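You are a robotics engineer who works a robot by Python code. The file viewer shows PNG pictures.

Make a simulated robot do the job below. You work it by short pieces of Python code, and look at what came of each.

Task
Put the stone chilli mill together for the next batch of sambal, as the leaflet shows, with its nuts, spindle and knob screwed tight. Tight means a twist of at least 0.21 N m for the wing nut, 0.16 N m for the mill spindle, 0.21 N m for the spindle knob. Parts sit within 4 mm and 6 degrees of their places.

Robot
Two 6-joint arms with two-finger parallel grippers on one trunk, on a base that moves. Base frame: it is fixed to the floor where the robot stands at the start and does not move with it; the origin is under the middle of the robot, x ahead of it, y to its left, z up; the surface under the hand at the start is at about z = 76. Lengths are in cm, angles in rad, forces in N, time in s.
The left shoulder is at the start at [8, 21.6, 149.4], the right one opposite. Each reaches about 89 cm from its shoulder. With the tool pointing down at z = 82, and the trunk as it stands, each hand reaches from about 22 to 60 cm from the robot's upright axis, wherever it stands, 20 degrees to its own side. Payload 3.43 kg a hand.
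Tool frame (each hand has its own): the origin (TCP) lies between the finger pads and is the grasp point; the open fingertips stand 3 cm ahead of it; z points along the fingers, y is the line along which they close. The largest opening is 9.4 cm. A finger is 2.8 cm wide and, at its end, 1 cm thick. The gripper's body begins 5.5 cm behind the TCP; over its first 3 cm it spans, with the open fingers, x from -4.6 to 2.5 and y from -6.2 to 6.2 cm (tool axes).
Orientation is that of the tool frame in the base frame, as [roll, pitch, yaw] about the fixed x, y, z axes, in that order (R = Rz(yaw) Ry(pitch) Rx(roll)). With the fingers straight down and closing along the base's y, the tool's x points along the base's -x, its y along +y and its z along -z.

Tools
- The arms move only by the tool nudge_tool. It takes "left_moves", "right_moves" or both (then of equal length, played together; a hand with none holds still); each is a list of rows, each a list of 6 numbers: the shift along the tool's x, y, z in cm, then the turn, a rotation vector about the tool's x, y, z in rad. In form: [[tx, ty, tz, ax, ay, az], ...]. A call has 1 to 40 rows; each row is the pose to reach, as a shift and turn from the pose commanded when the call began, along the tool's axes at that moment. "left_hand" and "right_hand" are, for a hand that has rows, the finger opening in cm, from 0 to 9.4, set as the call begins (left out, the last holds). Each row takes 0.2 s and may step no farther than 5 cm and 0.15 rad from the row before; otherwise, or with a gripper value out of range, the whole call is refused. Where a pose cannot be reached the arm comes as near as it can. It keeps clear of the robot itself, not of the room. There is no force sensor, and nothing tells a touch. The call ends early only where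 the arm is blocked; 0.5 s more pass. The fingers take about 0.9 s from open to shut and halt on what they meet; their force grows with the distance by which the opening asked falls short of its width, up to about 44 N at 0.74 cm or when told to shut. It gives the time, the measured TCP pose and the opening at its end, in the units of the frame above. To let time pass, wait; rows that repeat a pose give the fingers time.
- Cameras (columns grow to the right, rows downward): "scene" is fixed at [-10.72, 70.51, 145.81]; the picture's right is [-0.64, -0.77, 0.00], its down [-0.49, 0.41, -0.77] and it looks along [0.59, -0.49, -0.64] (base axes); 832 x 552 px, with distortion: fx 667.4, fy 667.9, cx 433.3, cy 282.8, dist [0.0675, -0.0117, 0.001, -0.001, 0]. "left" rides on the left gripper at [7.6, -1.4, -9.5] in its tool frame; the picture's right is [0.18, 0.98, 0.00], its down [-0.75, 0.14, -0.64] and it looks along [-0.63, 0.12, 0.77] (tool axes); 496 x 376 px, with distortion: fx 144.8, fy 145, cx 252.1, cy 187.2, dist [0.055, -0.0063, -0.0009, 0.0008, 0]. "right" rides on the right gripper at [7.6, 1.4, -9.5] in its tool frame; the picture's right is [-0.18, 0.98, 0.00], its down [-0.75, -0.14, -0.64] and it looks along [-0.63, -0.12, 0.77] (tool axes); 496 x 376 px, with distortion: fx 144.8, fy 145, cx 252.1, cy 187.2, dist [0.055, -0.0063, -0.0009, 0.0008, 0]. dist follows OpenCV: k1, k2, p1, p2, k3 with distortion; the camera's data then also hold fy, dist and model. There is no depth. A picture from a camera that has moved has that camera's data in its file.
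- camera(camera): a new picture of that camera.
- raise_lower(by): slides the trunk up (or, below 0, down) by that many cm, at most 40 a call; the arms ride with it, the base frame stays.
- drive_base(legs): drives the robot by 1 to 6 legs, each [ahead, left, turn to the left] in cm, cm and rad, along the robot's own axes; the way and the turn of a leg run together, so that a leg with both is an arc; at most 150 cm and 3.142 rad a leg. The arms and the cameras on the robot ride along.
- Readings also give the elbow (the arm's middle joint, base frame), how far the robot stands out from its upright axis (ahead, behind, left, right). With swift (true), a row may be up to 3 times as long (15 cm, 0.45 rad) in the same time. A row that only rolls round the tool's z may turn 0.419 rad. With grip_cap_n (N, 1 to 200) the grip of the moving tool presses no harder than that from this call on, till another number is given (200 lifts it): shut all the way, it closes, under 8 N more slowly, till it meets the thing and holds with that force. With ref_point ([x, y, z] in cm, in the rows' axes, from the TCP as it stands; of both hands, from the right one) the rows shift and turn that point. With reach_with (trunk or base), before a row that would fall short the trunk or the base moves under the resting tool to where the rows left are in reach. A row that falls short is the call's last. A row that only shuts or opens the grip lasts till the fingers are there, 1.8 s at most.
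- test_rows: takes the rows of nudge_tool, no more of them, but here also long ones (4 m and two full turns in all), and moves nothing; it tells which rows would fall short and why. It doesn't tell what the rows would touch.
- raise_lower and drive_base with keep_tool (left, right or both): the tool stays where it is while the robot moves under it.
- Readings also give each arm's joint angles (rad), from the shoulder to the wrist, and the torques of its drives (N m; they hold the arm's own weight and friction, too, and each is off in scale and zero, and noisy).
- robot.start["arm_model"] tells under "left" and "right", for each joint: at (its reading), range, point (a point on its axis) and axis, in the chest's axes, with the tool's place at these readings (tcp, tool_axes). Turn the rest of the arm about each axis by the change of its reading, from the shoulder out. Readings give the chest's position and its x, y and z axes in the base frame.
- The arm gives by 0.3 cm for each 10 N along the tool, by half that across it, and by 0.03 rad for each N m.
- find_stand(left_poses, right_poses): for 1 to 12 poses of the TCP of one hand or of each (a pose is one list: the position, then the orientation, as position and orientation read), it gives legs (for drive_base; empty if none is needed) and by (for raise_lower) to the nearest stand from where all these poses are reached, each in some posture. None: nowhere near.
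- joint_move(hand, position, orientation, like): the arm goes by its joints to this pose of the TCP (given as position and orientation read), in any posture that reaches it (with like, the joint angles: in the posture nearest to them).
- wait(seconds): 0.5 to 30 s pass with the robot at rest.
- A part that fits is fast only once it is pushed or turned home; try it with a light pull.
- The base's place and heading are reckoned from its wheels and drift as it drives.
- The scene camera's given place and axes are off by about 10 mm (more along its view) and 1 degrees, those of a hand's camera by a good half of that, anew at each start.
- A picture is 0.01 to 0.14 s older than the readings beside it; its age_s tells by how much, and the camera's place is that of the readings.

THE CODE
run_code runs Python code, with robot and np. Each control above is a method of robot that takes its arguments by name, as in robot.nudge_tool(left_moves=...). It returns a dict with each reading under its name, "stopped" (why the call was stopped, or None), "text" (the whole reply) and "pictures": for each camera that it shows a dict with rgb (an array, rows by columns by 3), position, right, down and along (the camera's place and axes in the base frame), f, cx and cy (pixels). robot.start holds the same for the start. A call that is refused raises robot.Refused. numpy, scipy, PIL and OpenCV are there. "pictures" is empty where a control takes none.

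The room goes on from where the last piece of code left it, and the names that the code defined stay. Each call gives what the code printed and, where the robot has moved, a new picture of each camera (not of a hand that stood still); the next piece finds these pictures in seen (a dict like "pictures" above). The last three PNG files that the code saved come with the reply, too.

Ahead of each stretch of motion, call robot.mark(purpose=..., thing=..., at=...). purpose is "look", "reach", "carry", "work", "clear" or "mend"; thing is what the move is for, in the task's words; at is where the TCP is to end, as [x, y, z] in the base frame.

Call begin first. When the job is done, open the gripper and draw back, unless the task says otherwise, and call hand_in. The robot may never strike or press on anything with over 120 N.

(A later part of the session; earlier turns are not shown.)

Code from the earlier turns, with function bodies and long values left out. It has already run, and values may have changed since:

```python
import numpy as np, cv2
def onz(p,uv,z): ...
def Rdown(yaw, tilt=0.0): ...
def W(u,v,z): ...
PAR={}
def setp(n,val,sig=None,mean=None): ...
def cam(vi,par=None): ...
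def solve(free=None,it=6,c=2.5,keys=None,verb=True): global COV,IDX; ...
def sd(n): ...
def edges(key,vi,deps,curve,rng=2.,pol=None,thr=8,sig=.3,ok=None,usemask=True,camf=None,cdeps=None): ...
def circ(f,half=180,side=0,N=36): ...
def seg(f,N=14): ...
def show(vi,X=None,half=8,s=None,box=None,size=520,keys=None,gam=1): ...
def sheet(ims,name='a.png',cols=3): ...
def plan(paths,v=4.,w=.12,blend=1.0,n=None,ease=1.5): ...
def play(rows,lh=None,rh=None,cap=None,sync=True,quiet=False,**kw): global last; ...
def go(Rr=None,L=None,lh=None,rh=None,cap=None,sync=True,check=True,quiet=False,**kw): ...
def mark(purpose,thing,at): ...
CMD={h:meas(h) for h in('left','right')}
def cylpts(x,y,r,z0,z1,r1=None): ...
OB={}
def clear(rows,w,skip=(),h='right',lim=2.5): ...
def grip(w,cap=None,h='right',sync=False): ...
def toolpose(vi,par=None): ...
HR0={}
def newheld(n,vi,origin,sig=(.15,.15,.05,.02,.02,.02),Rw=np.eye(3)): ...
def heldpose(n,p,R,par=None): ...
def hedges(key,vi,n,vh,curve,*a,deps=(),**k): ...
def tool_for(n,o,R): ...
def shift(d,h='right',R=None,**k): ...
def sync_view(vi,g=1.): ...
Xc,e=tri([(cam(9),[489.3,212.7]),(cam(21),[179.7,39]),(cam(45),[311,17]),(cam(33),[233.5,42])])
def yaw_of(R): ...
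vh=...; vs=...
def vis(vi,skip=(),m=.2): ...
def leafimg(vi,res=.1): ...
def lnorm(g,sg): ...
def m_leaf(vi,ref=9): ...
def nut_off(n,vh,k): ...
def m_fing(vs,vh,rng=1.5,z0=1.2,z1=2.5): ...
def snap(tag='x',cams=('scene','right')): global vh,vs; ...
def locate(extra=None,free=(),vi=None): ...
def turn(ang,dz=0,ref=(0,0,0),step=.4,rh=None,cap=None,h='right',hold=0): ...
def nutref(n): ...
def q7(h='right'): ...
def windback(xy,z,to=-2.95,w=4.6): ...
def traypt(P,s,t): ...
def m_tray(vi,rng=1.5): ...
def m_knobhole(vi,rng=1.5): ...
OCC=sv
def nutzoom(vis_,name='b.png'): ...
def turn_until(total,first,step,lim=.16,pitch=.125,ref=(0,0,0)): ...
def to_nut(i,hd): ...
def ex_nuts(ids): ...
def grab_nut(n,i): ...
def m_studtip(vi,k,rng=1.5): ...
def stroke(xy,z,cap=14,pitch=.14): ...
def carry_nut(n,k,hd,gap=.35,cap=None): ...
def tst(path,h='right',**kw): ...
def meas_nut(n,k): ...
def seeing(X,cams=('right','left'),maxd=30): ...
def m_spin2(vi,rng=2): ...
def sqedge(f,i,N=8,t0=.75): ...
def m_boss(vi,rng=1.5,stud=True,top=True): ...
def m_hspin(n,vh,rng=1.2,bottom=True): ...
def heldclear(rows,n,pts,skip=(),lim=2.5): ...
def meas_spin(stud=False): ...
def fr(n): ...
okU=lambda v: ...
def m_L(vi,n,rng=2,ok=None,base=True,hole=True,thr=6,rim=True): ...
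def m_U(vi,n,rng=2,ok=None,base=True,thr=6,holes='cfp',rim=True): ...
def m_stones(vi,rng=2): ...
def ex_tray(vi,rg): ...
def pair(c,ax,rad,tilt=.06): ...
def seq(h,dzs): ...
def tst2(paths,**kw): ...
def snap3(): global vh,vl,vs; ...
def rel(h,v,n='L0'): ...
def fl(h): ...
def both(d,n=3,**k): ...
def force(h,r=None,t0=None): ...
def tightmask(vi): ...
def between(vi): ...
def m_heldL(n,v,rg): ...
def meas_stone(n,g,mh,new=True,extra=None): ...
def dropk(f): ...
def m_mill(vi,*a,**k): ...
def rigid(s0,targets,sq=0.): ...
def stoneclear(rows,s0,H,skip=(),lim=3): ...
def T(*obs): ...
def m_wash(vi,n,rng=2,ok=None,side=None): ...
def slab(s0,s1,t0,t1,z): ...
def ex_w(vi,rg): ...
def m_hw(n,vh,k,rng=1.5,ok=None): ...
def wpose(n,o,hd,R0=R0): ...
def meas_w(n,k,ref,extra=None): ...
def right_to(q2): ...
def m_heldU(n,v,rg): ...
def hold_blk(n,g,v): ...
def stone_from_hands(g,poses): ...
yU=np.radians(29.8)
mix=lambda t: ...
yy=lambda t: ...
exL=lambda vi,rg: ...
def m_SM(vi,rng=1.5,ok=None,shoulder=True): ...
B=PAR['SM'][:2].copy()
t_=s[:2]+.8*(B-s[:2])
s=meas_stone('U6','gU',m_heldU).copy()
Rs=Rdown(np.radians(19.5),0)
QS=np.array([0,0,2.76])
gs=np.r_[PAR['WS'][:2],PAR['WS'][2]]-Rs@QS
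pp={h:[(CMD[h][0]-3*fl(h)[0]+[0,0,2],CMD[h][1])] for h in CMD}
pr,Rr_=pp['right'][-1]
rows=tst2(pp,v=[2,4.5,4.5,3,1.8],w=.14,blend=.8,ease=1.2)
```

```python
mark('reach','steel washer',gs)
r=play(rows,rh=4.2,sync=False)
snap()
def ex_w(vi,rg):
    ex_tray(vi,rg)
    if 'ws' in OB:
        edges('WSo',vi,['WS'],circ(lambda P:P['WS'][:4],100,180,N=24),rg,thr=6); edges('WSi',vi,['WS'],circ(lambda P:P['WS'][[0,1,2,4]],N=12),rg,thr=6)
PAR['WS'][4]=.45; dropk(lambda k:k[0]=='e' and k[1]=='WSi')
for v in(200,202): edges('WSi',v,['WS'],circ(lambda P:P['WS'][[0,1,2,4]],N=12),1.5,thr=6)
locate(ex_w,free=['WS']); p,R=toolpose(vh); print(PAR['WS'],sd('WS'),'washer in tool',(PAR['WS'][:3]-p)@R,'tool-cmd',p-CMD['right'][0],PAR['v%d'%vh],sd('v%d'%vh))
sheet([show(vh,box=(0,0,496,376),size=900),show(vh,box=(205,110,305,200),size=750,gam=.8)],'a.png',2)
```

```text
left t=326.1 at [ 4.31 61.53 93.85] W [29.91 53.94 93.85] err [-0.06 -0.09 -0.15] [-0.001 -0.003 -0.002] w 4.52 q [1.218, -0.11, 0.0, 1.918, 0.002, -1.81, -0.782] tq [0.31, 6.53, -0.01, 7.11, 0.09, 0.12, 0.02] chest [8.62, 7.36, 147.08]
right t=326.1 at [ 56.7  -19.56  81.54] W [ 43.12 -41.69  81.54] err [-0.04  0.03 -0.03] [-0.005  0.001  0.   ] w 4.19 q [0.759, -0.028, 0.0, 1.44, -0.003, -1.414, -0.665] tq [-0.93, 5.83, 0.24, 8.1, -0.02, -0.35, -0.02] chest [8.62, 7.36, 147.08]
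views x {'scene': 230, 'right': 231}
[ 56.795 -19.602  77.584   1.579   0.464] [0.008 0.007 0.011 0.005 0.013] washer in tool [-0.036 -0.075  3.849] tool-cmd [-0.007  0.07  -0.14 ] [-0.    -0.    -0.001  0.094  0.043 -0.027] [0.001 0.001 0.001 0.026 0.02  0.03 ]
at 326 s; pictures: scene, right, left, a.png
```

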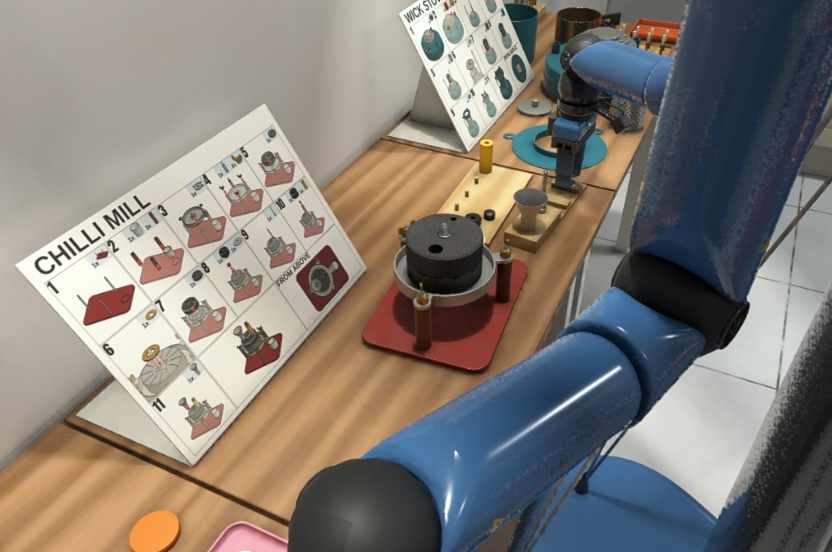

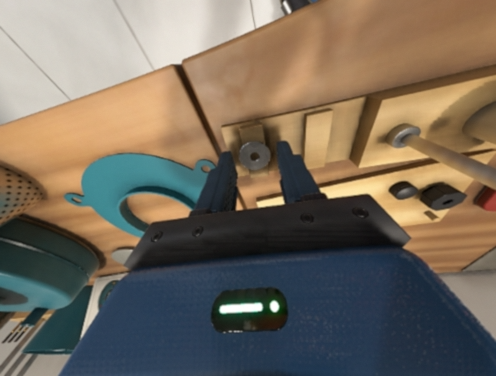

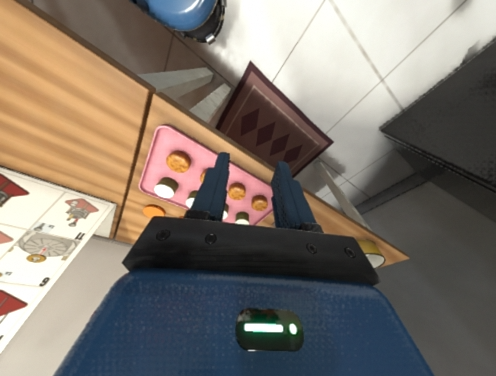

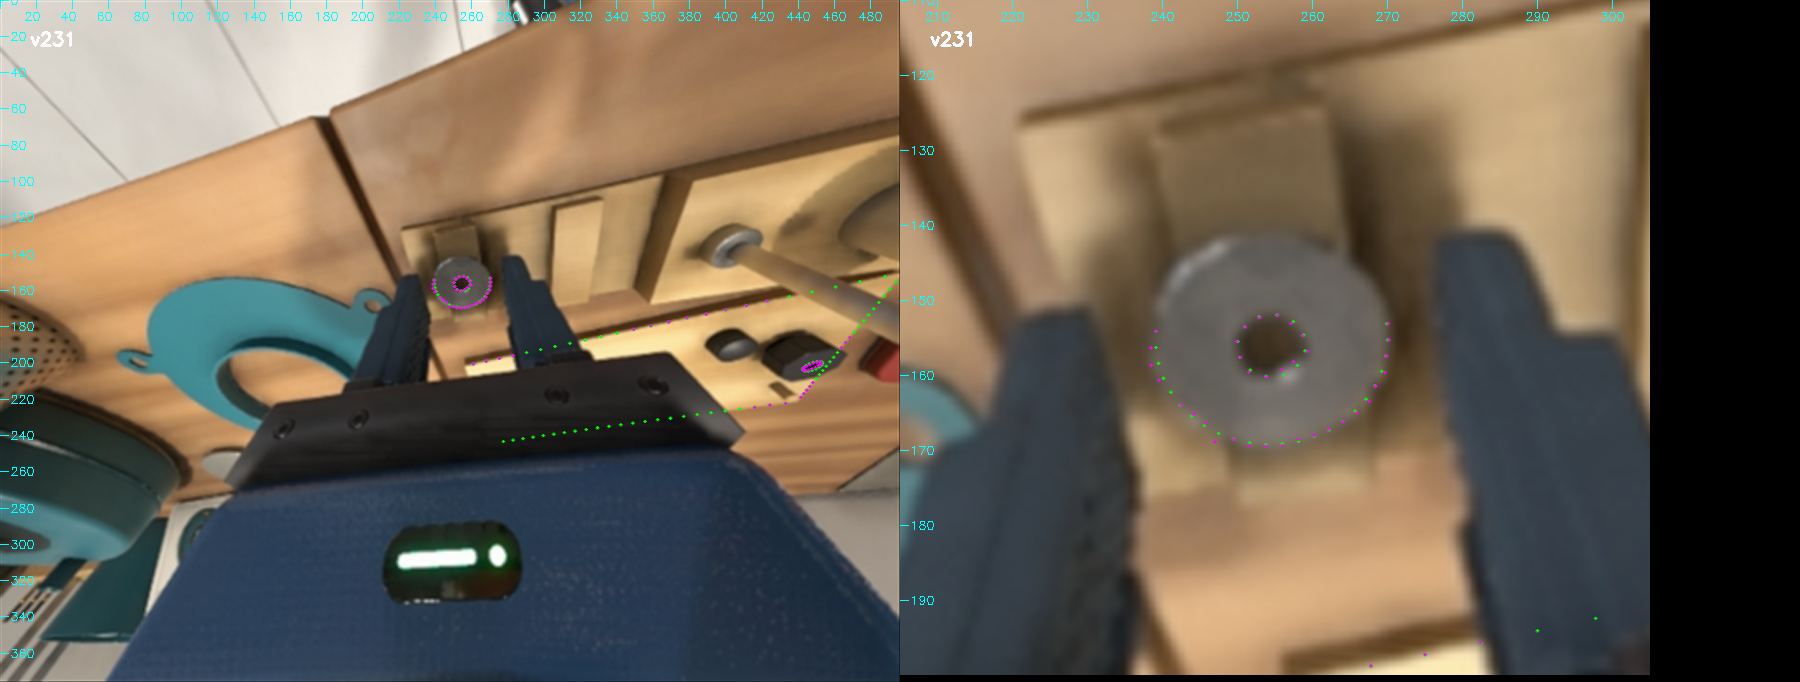

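```python
q=(PAR['WS'][:3]-p)@R; sync_view(vh,.5)
shift(R@[q[0]*.7,q[1]*.6,1.33],n=3)
snap(); locate(ex_w); p,R=toolpose(vh); q=(PAR['WS'][:3]-p)@R; print('before closing',q)
assert 2.3<q[2]<2.82
grip(0,cap=16)
snap(); OB.pop('ws'); locate(ex_w)
p,R=toolpose(vh); q=(PAR['WS'][:3]-p)@R; print('washer top in tool',q)
newheld('HV',vh,p+R@[q[0],0,q[2]],(.1,.1,.06,.02,.02,.02))
def m_hw(n,vh,k,rng=1.5,ok=None):
    S=PAR[k].copy()
    hedges('o',vh,n,vh,circ(lambda P:(0,0,0,S[3]),50,180,14),rng,thr=4,usemask=False,ok=ok)
    hedges('n',vh,n,vh,circ(lambda P:(0,0,-.15,S[3]),50,0,14),rng,thr=4,usemask=False,ok=ok)
    hedges('i',vh,n,vh,circ(lambda P:(0,0,0,S[4]),100,0,14),rng,thr=4,usemask=False,ok=ok)
for it in range(3): m_hw('HV',vh,'WS'); solve(['HV'],verb=False)
print(HR0['HV']@PAR['HV'][:3],PAR['HV'][3:])
sheet([show(vh,box=(205,110,305,200),size=750,gam=.8)],'a.png',2)
```

```text
sync [-0.01  0.07 -0.14] [-0.005  0.     0.004]
right t=326.9 at [ 56.62 -19.56  80.12] W [ 43.05 -41.66  80.12] err [-0.16  0.04 -0.05] [-0.003  0.001 -0.002] w 4.19 q [0.759, -0.021, 0.0, 1.391, -0.003, -1.37, -0.665] tq [-1.21, 5.69, 0.25, 7.98, -0.03, -0.23, 0.03] chest [8.62, 7.34, 147.08]
views x {'scene': 232, 'right': 233}
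before closing [-0.155 -0.14   2.624]
right t=328.7 at [ 56.65 -19.54  80.13] W [ 43.08 -41.65  80.13] err [-0.13  0.06 -0.04] [-0.003  0.001 -0.002] w 3.12 q [0.757, -0.019, 0.0, 1.389, -0.005, -1.37, -0.663] tq [-1.02, 6.24, 0.11, 7.29, -0.01, -0.25, 0.04] chest [8.62, 7.35, 147.08]
views x {'scene': 234, 'right': 235}
washer top in tool [-0.113 -0.161  2.609]
[-0.193 -0.027  2.582] [ 0.004  0.007 -0.   ]
at 329 s; pictures: scene, right, a.png
```

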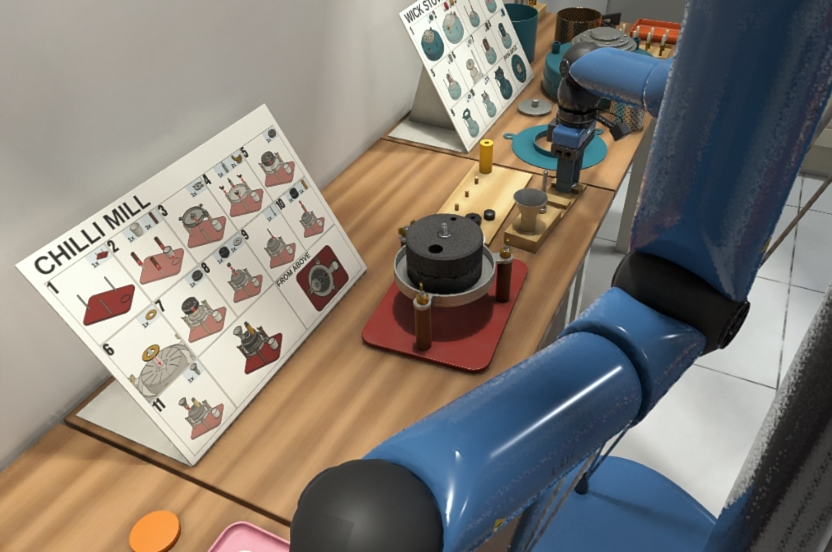

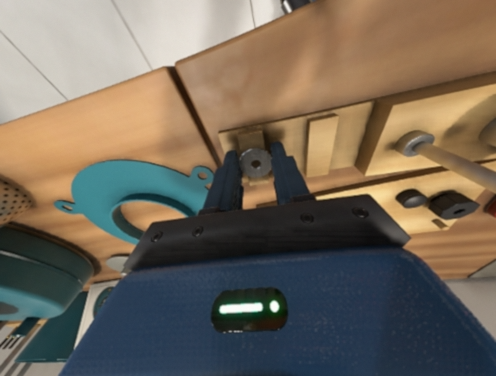

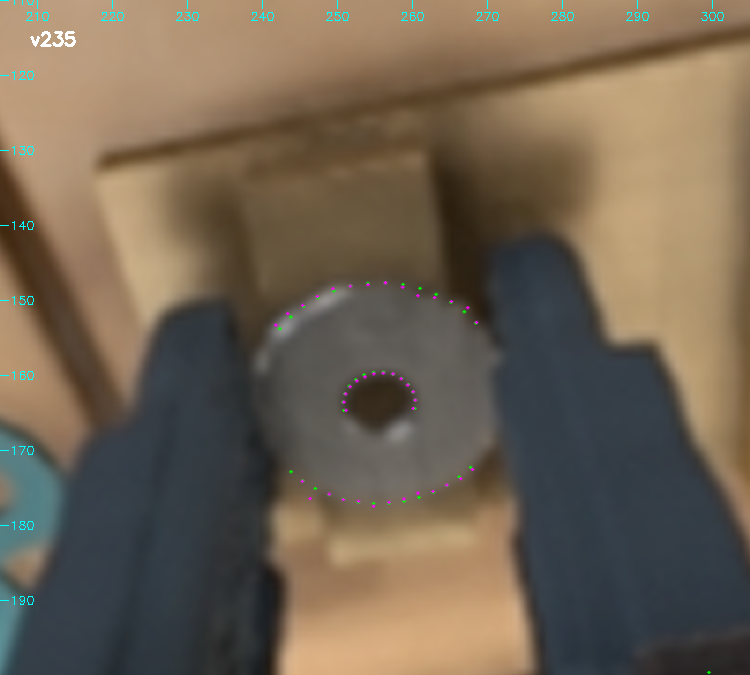

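```python
sync_view(vh,.5)
p0,R0=CMD['right']; o0,A0=heldpose('HV',p0,R0)
def wp(n,o,hd): R=Rdown(np.radians(hd),0); return (tool_for(n,o,R),R)
path=[wp('HV',o0+[0,0,3],19.5),wp('HV',o0+[-.8,3,11.5],30),wp('HV',np.r_[(.45*o0[:2]+.55*B),93.5],60),wp('HV',np.r_[B+[.05,-.3],93.7],90),wp('HV',np.r_[B,92.65],90)]
rows=tst2({'right':path},v=[2.5,4,4.5,4.5,.8],w=.14,blend=.7)
c_=clear(rows['right'],3.1,lim=2); heldclear(rows['right'],'HV',np.vstack([cylpts(0,0,r_,-.2,0) for r_ in(.46,1,1.58)]))
assert min([v[0] for k,v in c_.items() if k[0] in('pin','funnel')]+[9])>1.2
mark('carry','steel washer',wp('HV',np.r_[B,91.1],90)[0])
r=play(rows,sync=False)
setp('UM',[*B,86.9,0,0,.525],[.1,.1,.1,.004,.004,.05])
for it in range(3): m_U(230,'UM',2,base=False,holes='fp'); solve(['UM'],verb=False)
print('upper stone',PAR['UM'],sd('UM'))
exU=lambda vi,rg:m_U(vi,'UM',rg,ok=vis(vi,['uppM','lowM','pan']),base=False,holes='fp')
def meas_w(n,k,ref,extra=None,free=()):
    snap(); 
    o_=heldpose(n,*toolpose(vh))[0]; OCC['held']=(o_[0],o_[1],PAR[k][3],o_[2]-.2,o_[2])
    locate(extra,free=free); OCC.pop('held')
    for it in range(2): m_hw(n,vh,k); solve([n,'v%d'%vh],verb=False)
    o_,A=heldpose(n,*toolpose(vh)); d=o_-ref
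    print('washer top minus ref',d,'axis',A[:,2],'tool-cmd',toolpose(vh)[0]-CMD['right'][0],HR0[n]@PAR[n][:3])
    sheet([show(vh,box=(180,80,330,220),size=750,gam=.7),show(vs,np.r_[B,91],half=5,size=700,gam=.8)],'a.png',2); return d
d=meas_w('HV','WS',np.r_[B,92.03],exU,free=['UM']); print(PAR['UM'])
```

```text
sync [-0.14  0.13  0.02] [-0.004  0.001  0.002]
15 every row is in reach
clearance {('ribS', 'tip'): (0.75, 0), ('hold', 'tip'): (1.58, 0), ('spindle', 'tip'): (1.15, 14), ('uppM', 'tip'): (1.76, 14)}
held clearance {'ribS': (0.83, 0), 'hold': (1.79, 0), 'spindle': (0.46, 14), 'uppM': (1.97, 14)}
right t=332.1 at [46.16 20.02 95.64] W [50.3  -1.36 95.64] err [ 0.1  -0.21  0.41] [ 0.002 -0.003 -0.003] w 3.12 q [-0.501, 0.017, 0.0, 1.836, 0.0, -1.852, -0.632] tq [-0.28, 6.54, 0.29, 8.22, 0.14, -0.14, -0.07] chest [8.62, 7.33, 147.08]
upper stone [46.083 20.515 86.8    0.     0.001  0.523] [0.062 0.054 0.057 0.003 0.003 0.006]
views x {'scene': 236, 'right': 237}
washer top minus ref [ 0.232 -0.234  0.955] axis [ 0.02  -0.013  1.   ] tool-cmd [ 0.218 -0.233  0.312] [-0.188 -0.031  2.559]
[46.094 20.479 86.775 -0.002  0.002  0.522]
at 332 s; pictures: scene, right, a.png
```

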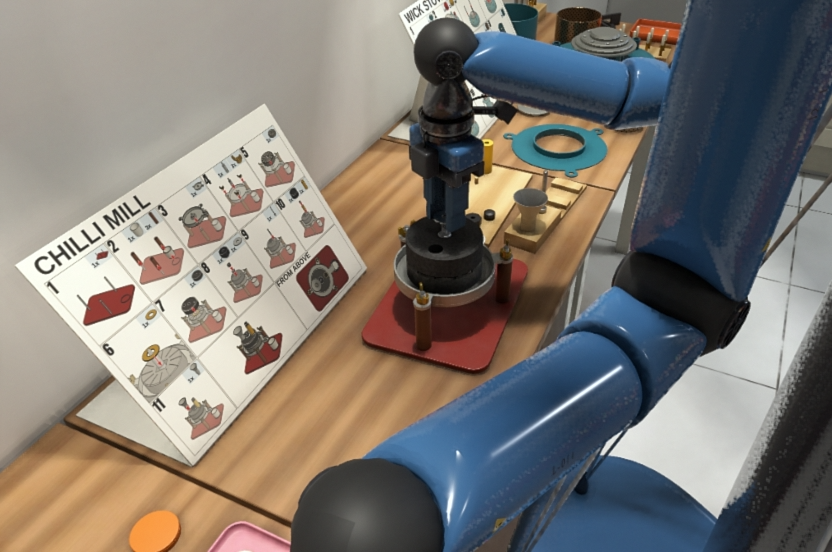

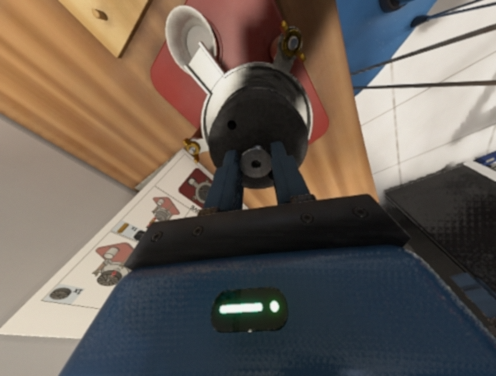

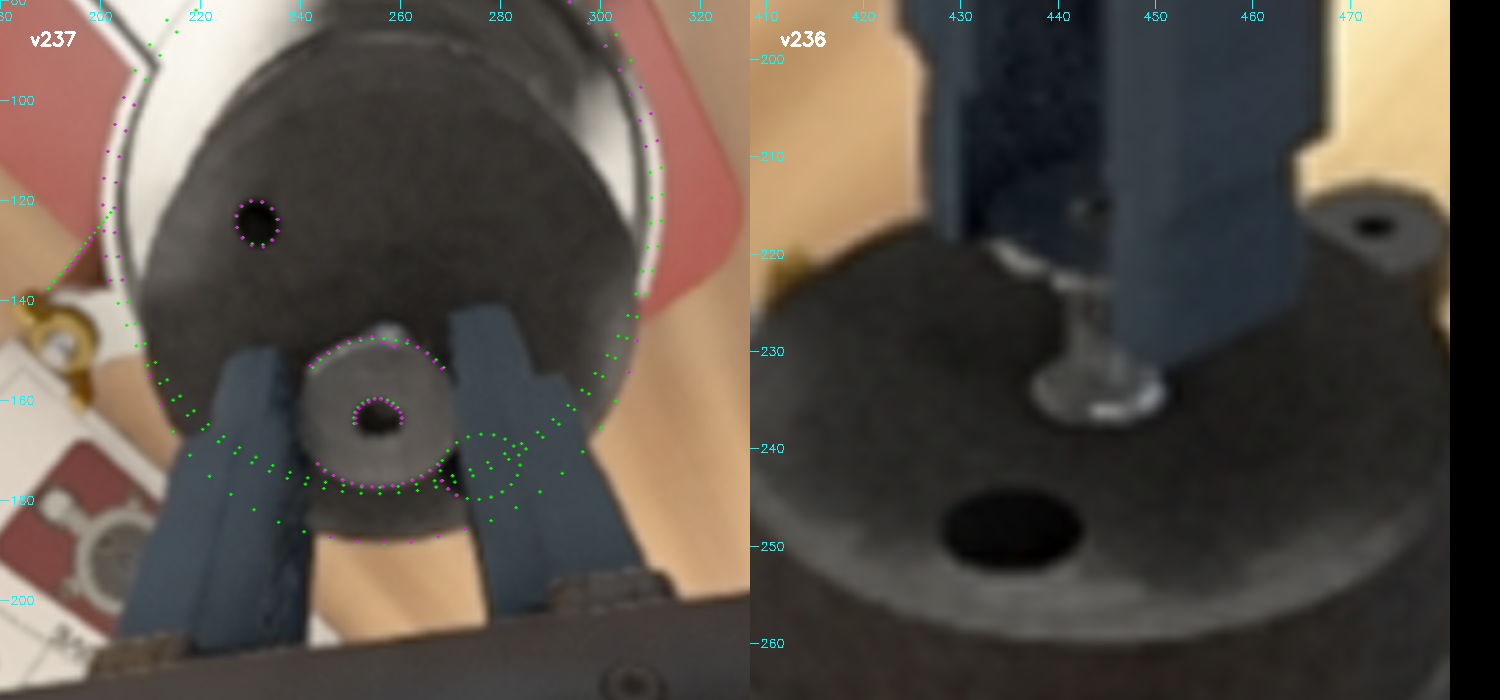

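```python
shift([-.18,.18,-.5],n=2)
d=meas_w('HV','WS',np.r_[B,92.03],exU,free=['UM'])
```

```text
right t=332.9 at [46.09 20.44 95.19] W [50.41 -0.95 95.19] err [0.21 0.03 0.46] [ 0.002 -0.003 -0.003] w 3.12 q [-0.511, 0.019, 0.0, 1.819, 0.0, -1.836, -0.621] tq [-0.31, 6.64, 0.24, 7.83, 0.07, -0.16, -0.07] chest [8.62, 7.38, 147.08]
views x {'scene': 238, 'right': 239}
washer top minus ref [0.035 0.127 0.483] axis [ 0.027 -0.017  0.999] tool-cmd [ 0.204 -0.043  0.329] [-0.18  -0.031  2.548]
at 333 s; pictures: scene, right, a.png
```

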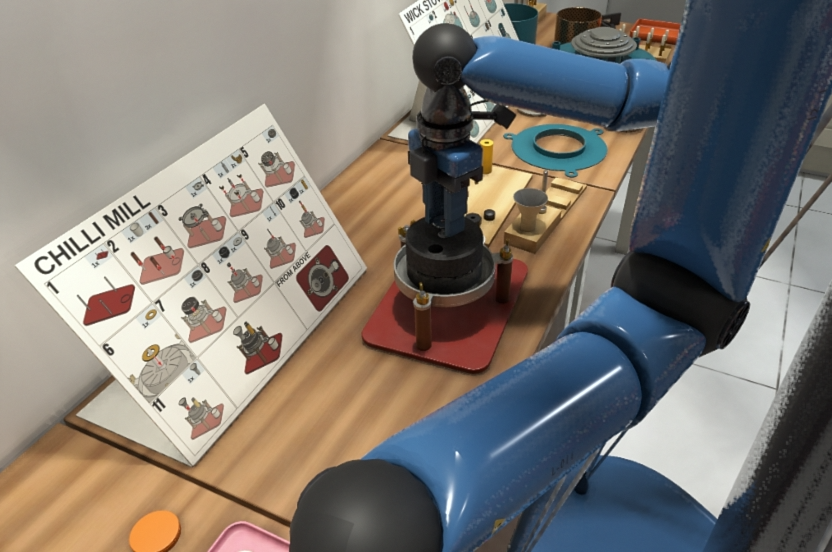

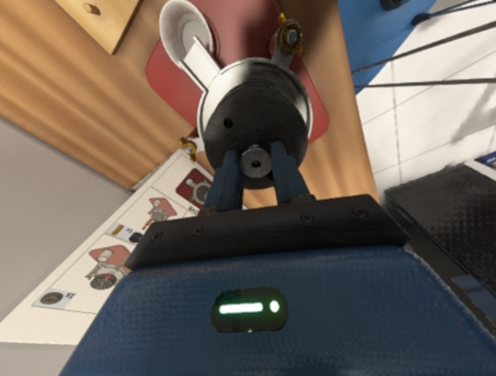

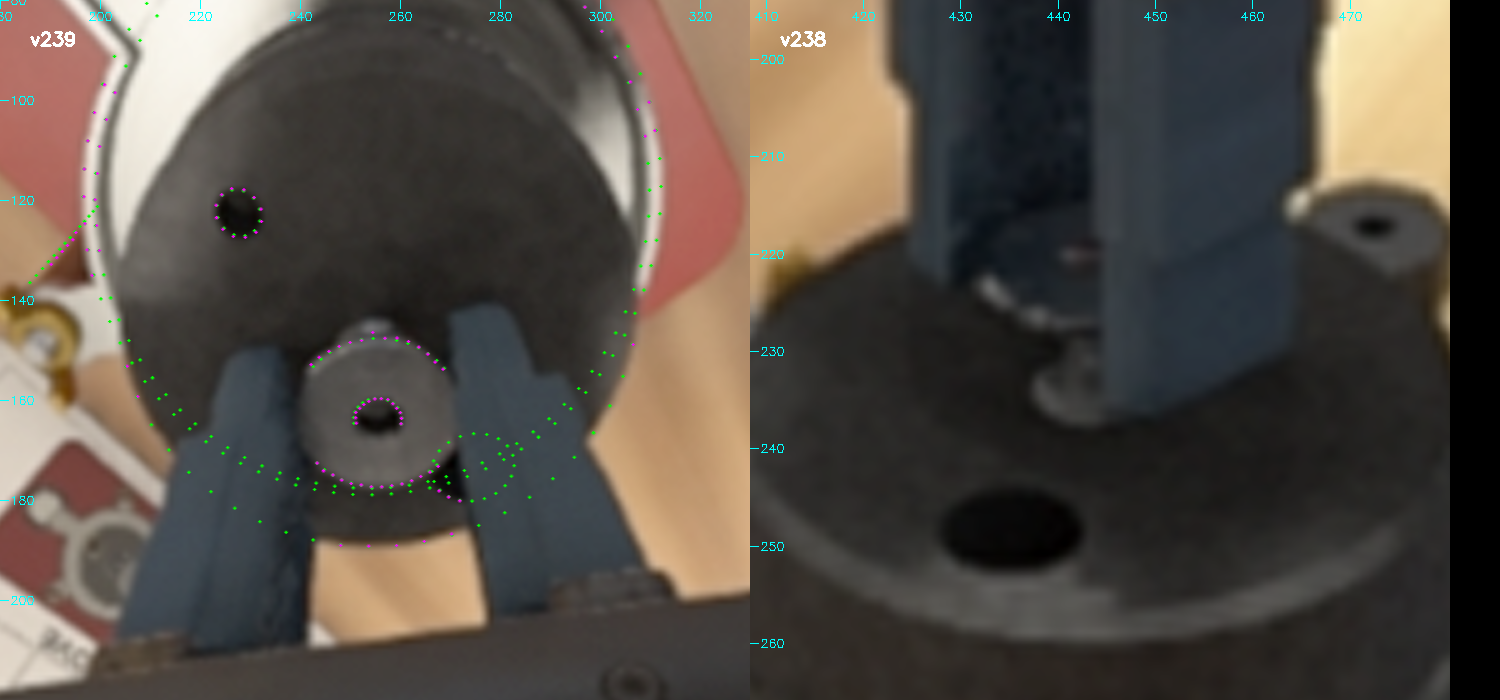

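```python
p0,R0=CMD['right']
r=go([(p0+[-.03,-.1,-.15],R0),(p0+[-.03,-.1,-.7],R0)],n=3,sync=False)
d=meas_w('HV','WS',np.r_[B,92.03],exU,free=['UM'])
```

```text
right t=333.8 at [46.09 20.19 94.47] W [50.3  -1.18 94.47] err [ 0.24 -0.12  0.44] [ 0.003 -0.003 -0.003] w 3.12 q [-0.51, 0.01, 0.0, 1.806, 0.0, -1.812, -0.623] tq [-1.12, 5.82, 0.25, 7.34, -0.1, -0.71, 0.02] chest [8.64, 7.35, 146.92]
views x {'scene': 240, 'right': 241}
washer top minus ref [ 0.016 -0.04  -0.204] axis [ 0.031 -0.026  0.999] tool-cmd [ 0.201 -0.094  0.321] [-0.161 -0.039  2.527]
at 334 s; pictures: scene, right, a.png
```

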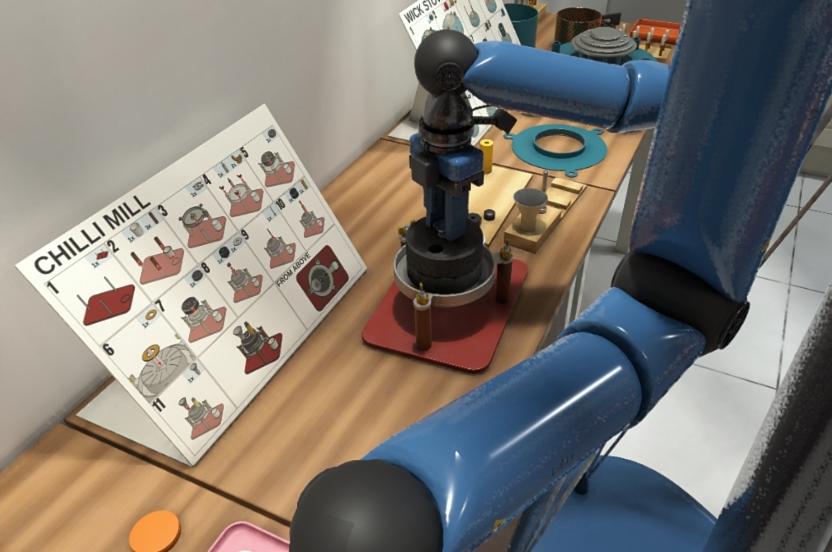

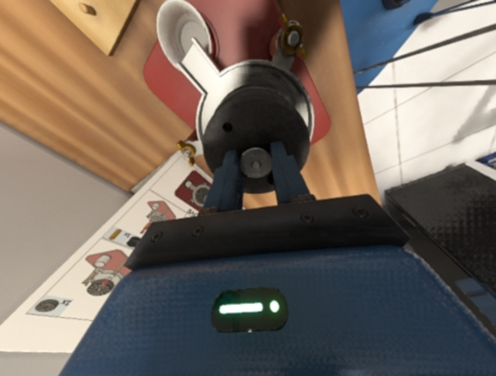

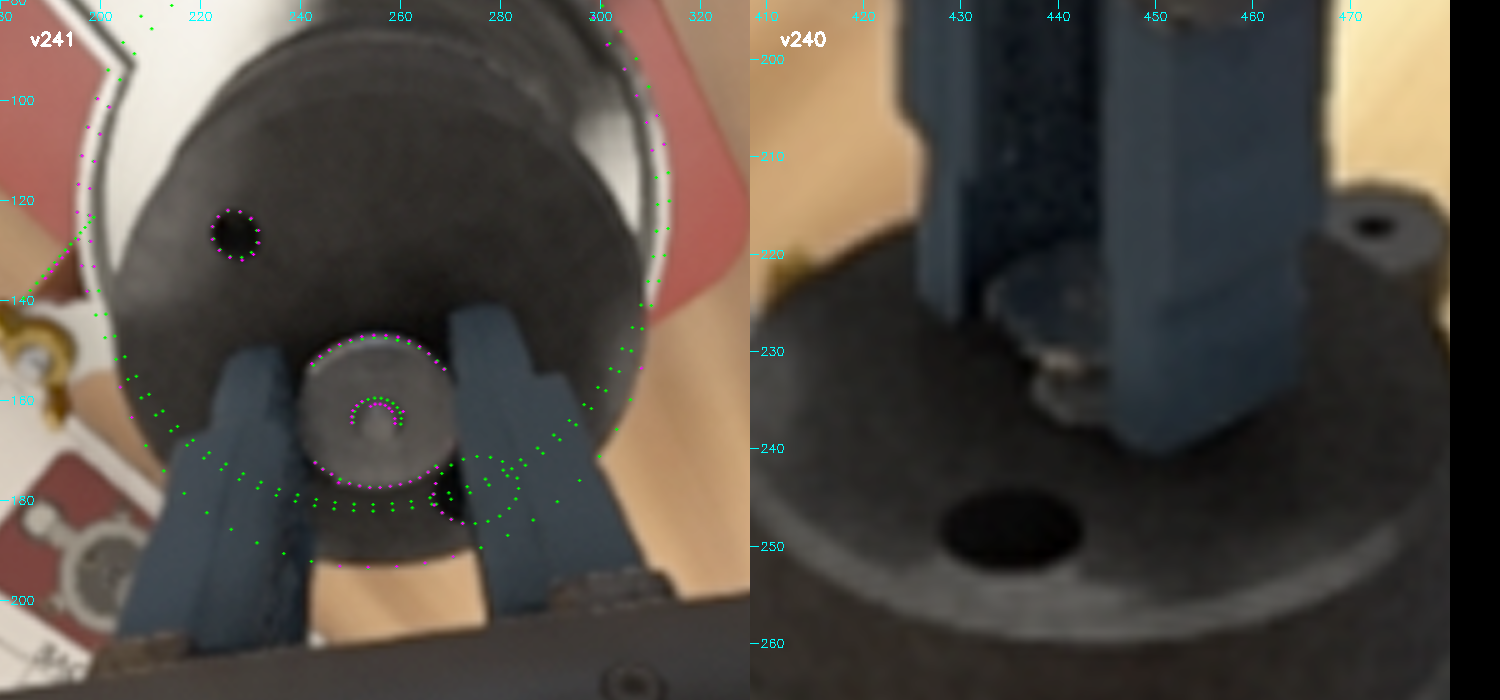

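```python
shift([-.01,.03,-.72],n=2)
mark('clear','steel washer',CMD['right'][0]+[0,0,2]); grip(4.2)
snap(); locate(exU,free=['UM']); print(toolpose(vh)[0]-CMD['right'][0])
sheet([show(vh,box=(200,110,310,200),size=600,gam=.7,keys=['zz']),show(vs,np.r_[B,91],half=5,size=500,gam=.8)],'a.png',2)
KV=seeing([58.9,.8,78],maxd=30); print(KV)
sheet([show(v,[58.9,.8,77.7],half=4.5,size=470,keys=['zz'],gam=.55) for v in (21,23,33,71,73,163,169,198,202,231,235,136)],'b.png',4)
```

```text
right t=334.5 at [46.   20.36 93.67] W [50.29 -0.99 93.67] err [0.16 0.02 0.36] [ 0.002 -0.001 -0.003] w 3.12 q [-0.51, 0.01, 0.0, 1.784, 0.0, -1.792, -0.625] tq [-0.66, 6.22, 0.18, 6.41, -0.02, -0.2, -0.04] chest [8.61, 7.33, 146.93]
right t=335.0 at [46.   20.35 93.67] W [50.29 -1.   93.67] err [0.16 0.01 0.36] [-0.    -0.001 -0.003] w 4.2 q [-0.51, 0.012, 0.0, 1.782, 0.0, -1.794, -0.625] tq [-0.86, 5.98, 0.19, 6.23, 0.16, -0.28, -0.03] chest [8.6, 7.3, 146.92]
views x {'scene': 242, 'right': 243}
[ 0.226 -0.127  0.322]
[(17, 21.6), (19, 20.2), (21, 19.5), (23, 14.5), (31, 24.8), (33, 13.7), (35, 13.6), (45, 14.9), (47, 14.9), (49, 17.4), (99, 27.4), (200, 20.9), (202, 20.6), (231, 26.9), (233, 26.4), (235, 26.3)]
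at 335 s; pictures: scene, right, a.png, b.png
```

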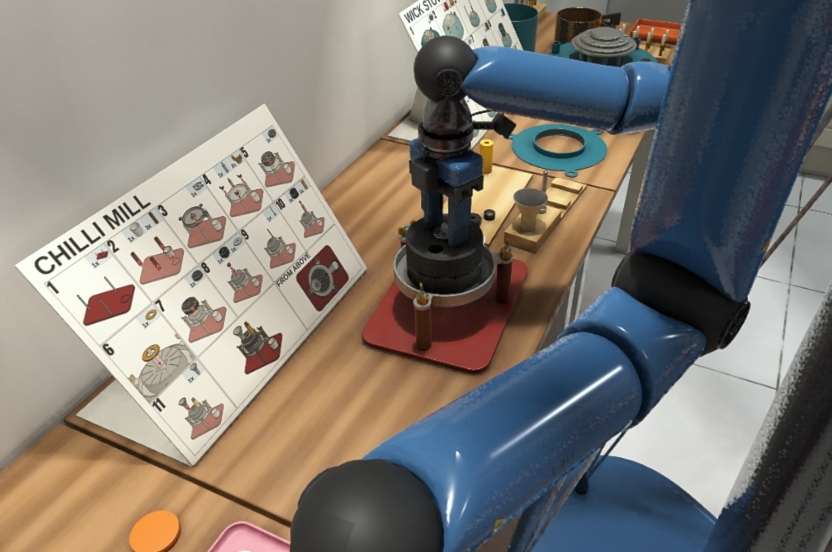

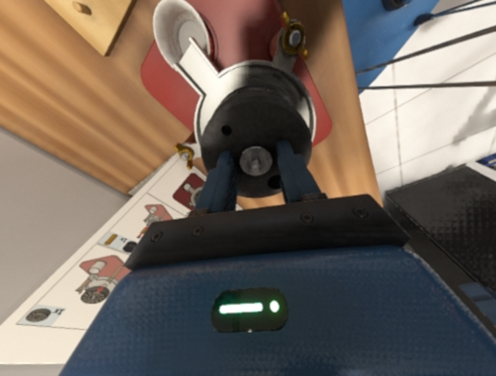

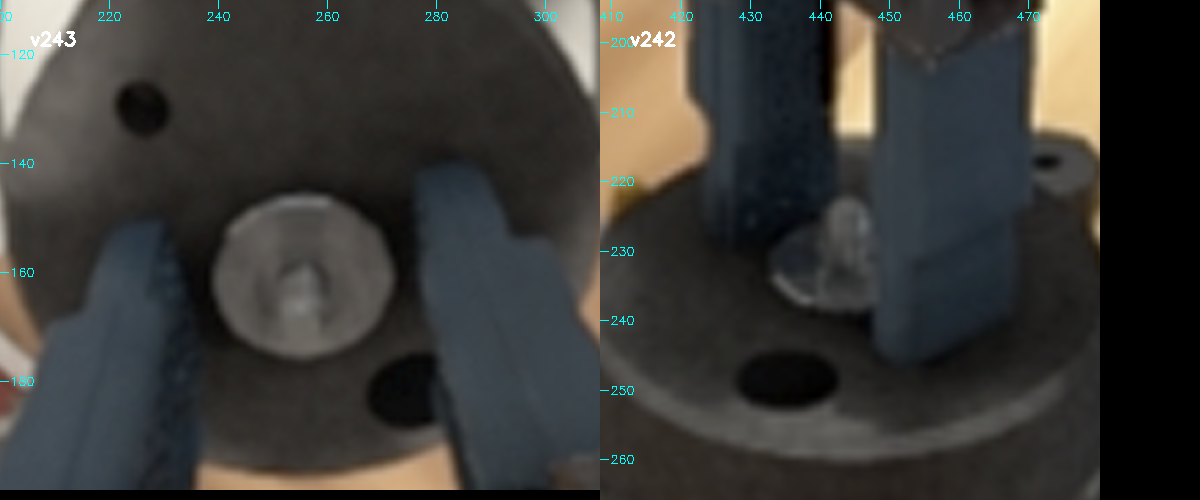

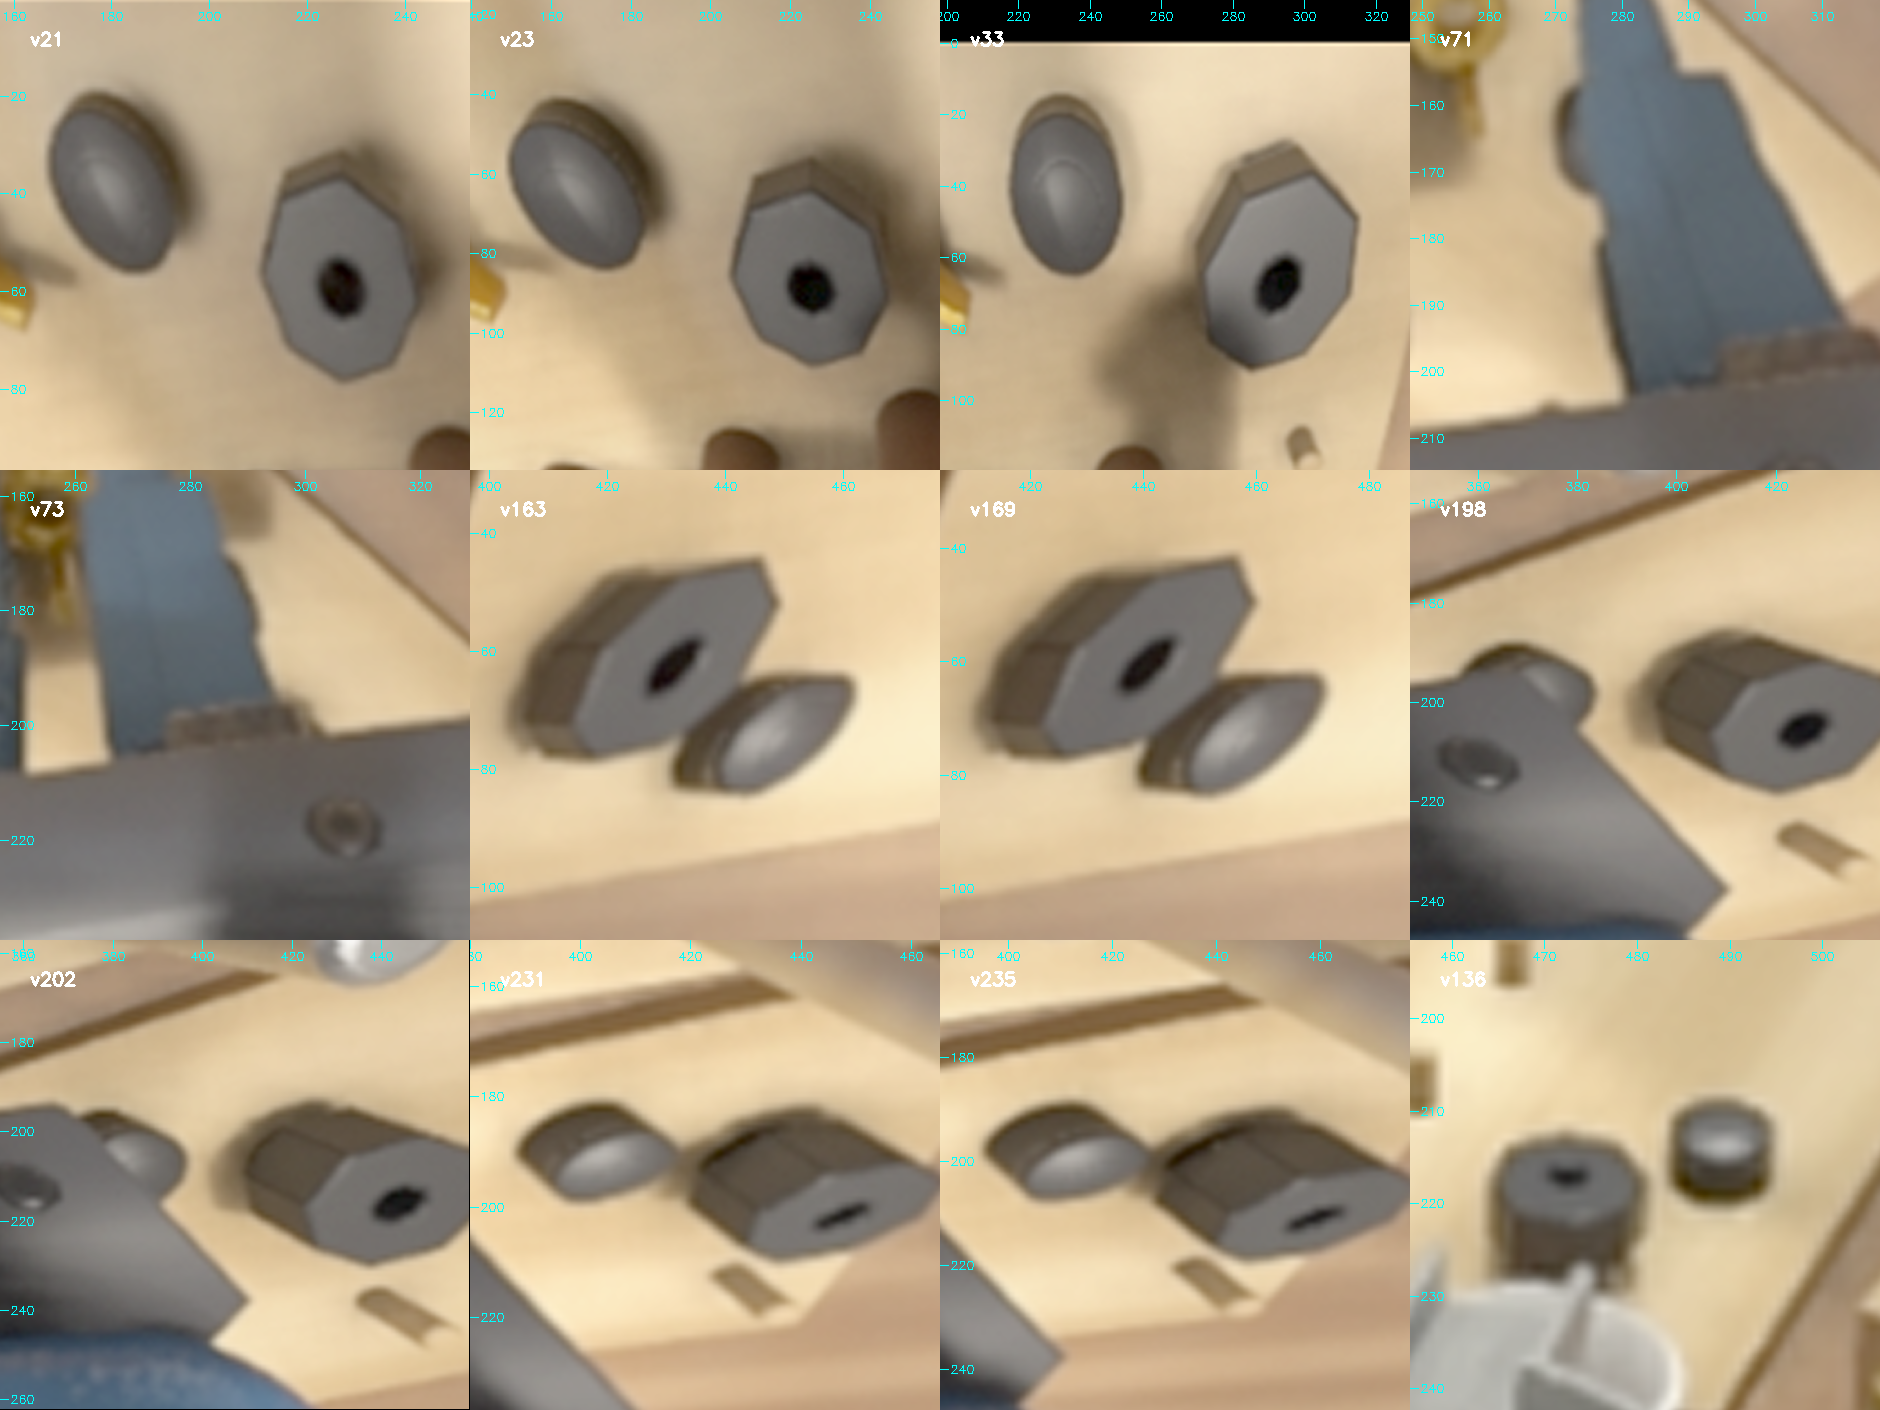

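```python
K=PAR['knob'].copy(); X=onz(cam(33),np.array([(280.5,47),(302,37),(315,49),(313,70),(300,87),(285.5,91),(274,83),(271.5,65)],float),K[2]); dd=X[:,:2]-K[:2]
print(np.linalg.norm(dd,axis=1),np.degrees(np.arctan2(dd[:,1],dd[:,0]))%45)
def octedge(f,i,N=6):
    def g(P):
        x,y,yaw,a,z=f(P); n=np.array([np.cos(yaw+i*np.pi/4),np.sin(yaw+i*np.pi/4),0]); t=np.array([-n[1],n[0],0]); c=np.array([x,y,z])
        return c+a*n-.3*a*t,c+a*n+.3*a*t,c
    return seg(g,N)
a0=np.angle(np.exp(8j*np.arctan2(dd[:,1],dd[:,0])).mean())/8+np.pi/8
setp('koct',[a0,np.linalg.norm(dd,axis=1).mean()*np.cos(np.pi/8)],[.2,.2])
def m_oct(vi,rng=1.5):
    cp=cam(vi)['position']
    for i in range(8):
        n=np.array([np.cos(PAR['koct'][0]+i*np.pi/4),np.sin(PAR['koct'][0]+i*np.pi/4)])
        if (cp[:2]-PAR['knob'][:2])@n<1.2: edges('ko%d'%i,vi,['knob','koct'],octedge(lambda P:(*P['knob'][:2],*P['koct'],P['knob'][2]),i),rng,pol=(1,1,1),thr=6)
for it in range(3):
    for v in(21,23,33,35,45,47,198,200,202): m_oct(v)
    solve(['koct','knob'],verb=False)
print(np.degrees(PAR['koct'][0]),PAR['koct'][1],PAR['knob'])
OB['knob']=cylpts(*PAR['knob'][:2],1.65,76.9,78.64); OB['cap']=cylpts(*Xc[:2],1.15,76.75,78.2)
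OB['peg']=np.vstack([cylpts(*PAR['T%d'%i],.35,76.7,78.3) for i in(1,2,3)]+[cylpts(*PAR['N%d'%i],.3,76.7,77.7) for i in(1,2,3)])
for k in range(8):
    hd=PAR['koct'][0]+k*np.pi/4; print(round(np.degrees(hd)),end=' '); clear([(np.r_[PAR['knob'][:2],80.6],Rdown(hd,0))],4.4,lim=2.5,skip=['knob'])
```

```text
[1.465 1.447 1.504 1.531 1.524 1.464 1.459 1.499] [14.08   6.228  4.971  6.648  5.794  7.571  6.375  7.5  ]
28.512804465683818 1.418659243618986 [58.887  2.813 78.604  0.411]
29 clearance {('cap', 'tip'): (-0.29, 0), ('cap', 'finger'): (1.7, 0)}
74 clearance {('funnel', 'body'): (2.45, 0), ('cap', 'tip'): (1.5, 0), ('cap', 'finger'): (2.21, 0), ('peg', 'tip'): (2.24, 0), ('peg', 'finger'): (2.21, 0)}
119 clearance {('funnel', 'body'): (1.71, 0), ('cap', 'tip'): (1.16, 0), ('cap', 'finger'): (2.01, 0), ('peg', 'tip'): (1.15, 0), ('peg', 'finger'): (1.62, 0)}
164 clearance {('funnel', 'body'): (1.63, 0), ('cap', 'tip'): (-0.35, 0), ('cap', 'finger'): (1.7, 0), ('peg', 'tip'): (1.1, 0), ('peg', 'finger'): (1.77, 0)}
209 clearance {('cap', 'tip'): (-0.29, 0), ('cap', 'finger'): (1.7, 0)}
254 clearance {('funnel', 'body'): (1.63, 0), ('cap', 'tip'): (1.5, 0), ('cap', 'finger'): (2.21, 0), ('peg', 'tip'): (2.24, 0), ('peg', 'finger'): (2.21, 0)}
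299 clearance {('funnel', 'body'): (1.71, 0), ('cap', 'tip'): (1.16, 0), ('cap', 'finger'): (2.01, 0), ('peg', 'tip'): (1.15, 0), ('peg', 'finger'): (1.62, 0)}
344 clearance {('funnel', 'body'): (1.97, 0), ('cap', 'tip'): (-0.35, 0), ('cap', 'finger'): (1.7, 0), ('peg', 'tip'): (1.1, 0), ('peg', 'finger'): (1.77, 0)}
at 335 s; pictures: none, as the robot has not moved
```

```python
sync_view(vh,[.7,.7,.6])
p0,R0=CMD['right']; hdK=PAR['koct'][0]+np.pi/2; Rk=Rdown(hdK,0); g=np.r_[PAR['knob'][:2],80.35]
path=[(p0+[0,0,2.6],R0),(np.r_[(.4*p0+.6*g)[:2],94.5],Rdown(np.radians(108),0)),(g+[0,0,7],Rk),(g+[0,0,2.8],Rk),(g,Rk)]
rows=tst2({'right':path},v=[2,4.2,4,2.8,1.3],w=.14,blend=.7); c_=clear(rows['right'],4.2,lim=1.6)
mark('reach','spindle knob',g)
r=play(rows,sync=False)
snap()
def ex_k(vi,rg): ex_tray(vi,rg); m_oct(vi,rg)
locate(ex_k); p,R=toolpose(vh); q=(PAR['knob'][:3]-p)@R; print('knob top in tool',q,'tool-cmd',p-CMD['right'][0],np.degrees(yaw_of(R)-hdK))
sheet([show(vh,box=(0,0,496,376),size=800),show(vh,box=(205,110,305,200),size=650,gam=.6)],'a.png',2)
```

```text
sync [ 0.23 -0.13  0.32] [-0.    -0.001  0.001]
13 every row is in reach
clearance {('spindle', 'tip'): (1.41, 0), ('uppM', 'tip'): (0.66, 0), ('knob', 'tip'): (0.45, 11), ('cap', 'tip'): (1.14, 12), ('peg', 'tip'): (1.25, 12), ('knob', 'finger'): (1.11, 12), ('funnel', 'body'): (1.48, 12), ('peg', 'finger'): (1.39, 12)}
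right t=337.9 at [58.87  2.82 80.22] W [ 54.55 -22.32  80.22] err [-0.02  0.01 -0.13] [ 0.001  0.002 -0.007] w 4.2 q [0.105, 0.051, 0.0, 1.311, 0.002, -1.363, -1.733] tq [-1.05, 6.9, 0.26, 8.08, -0.03, -0.25, 0.04] chest [8.64, 7.32, 146.92]
views x {'scene': 244, 'right': 245}
knob top in tool [-0.063 -0.077  1.626] tool-cmd [-0.035 -0.097 -0.12 ] -0.2663202447021187
at 338 s; pictures: scene, right, a.png
```

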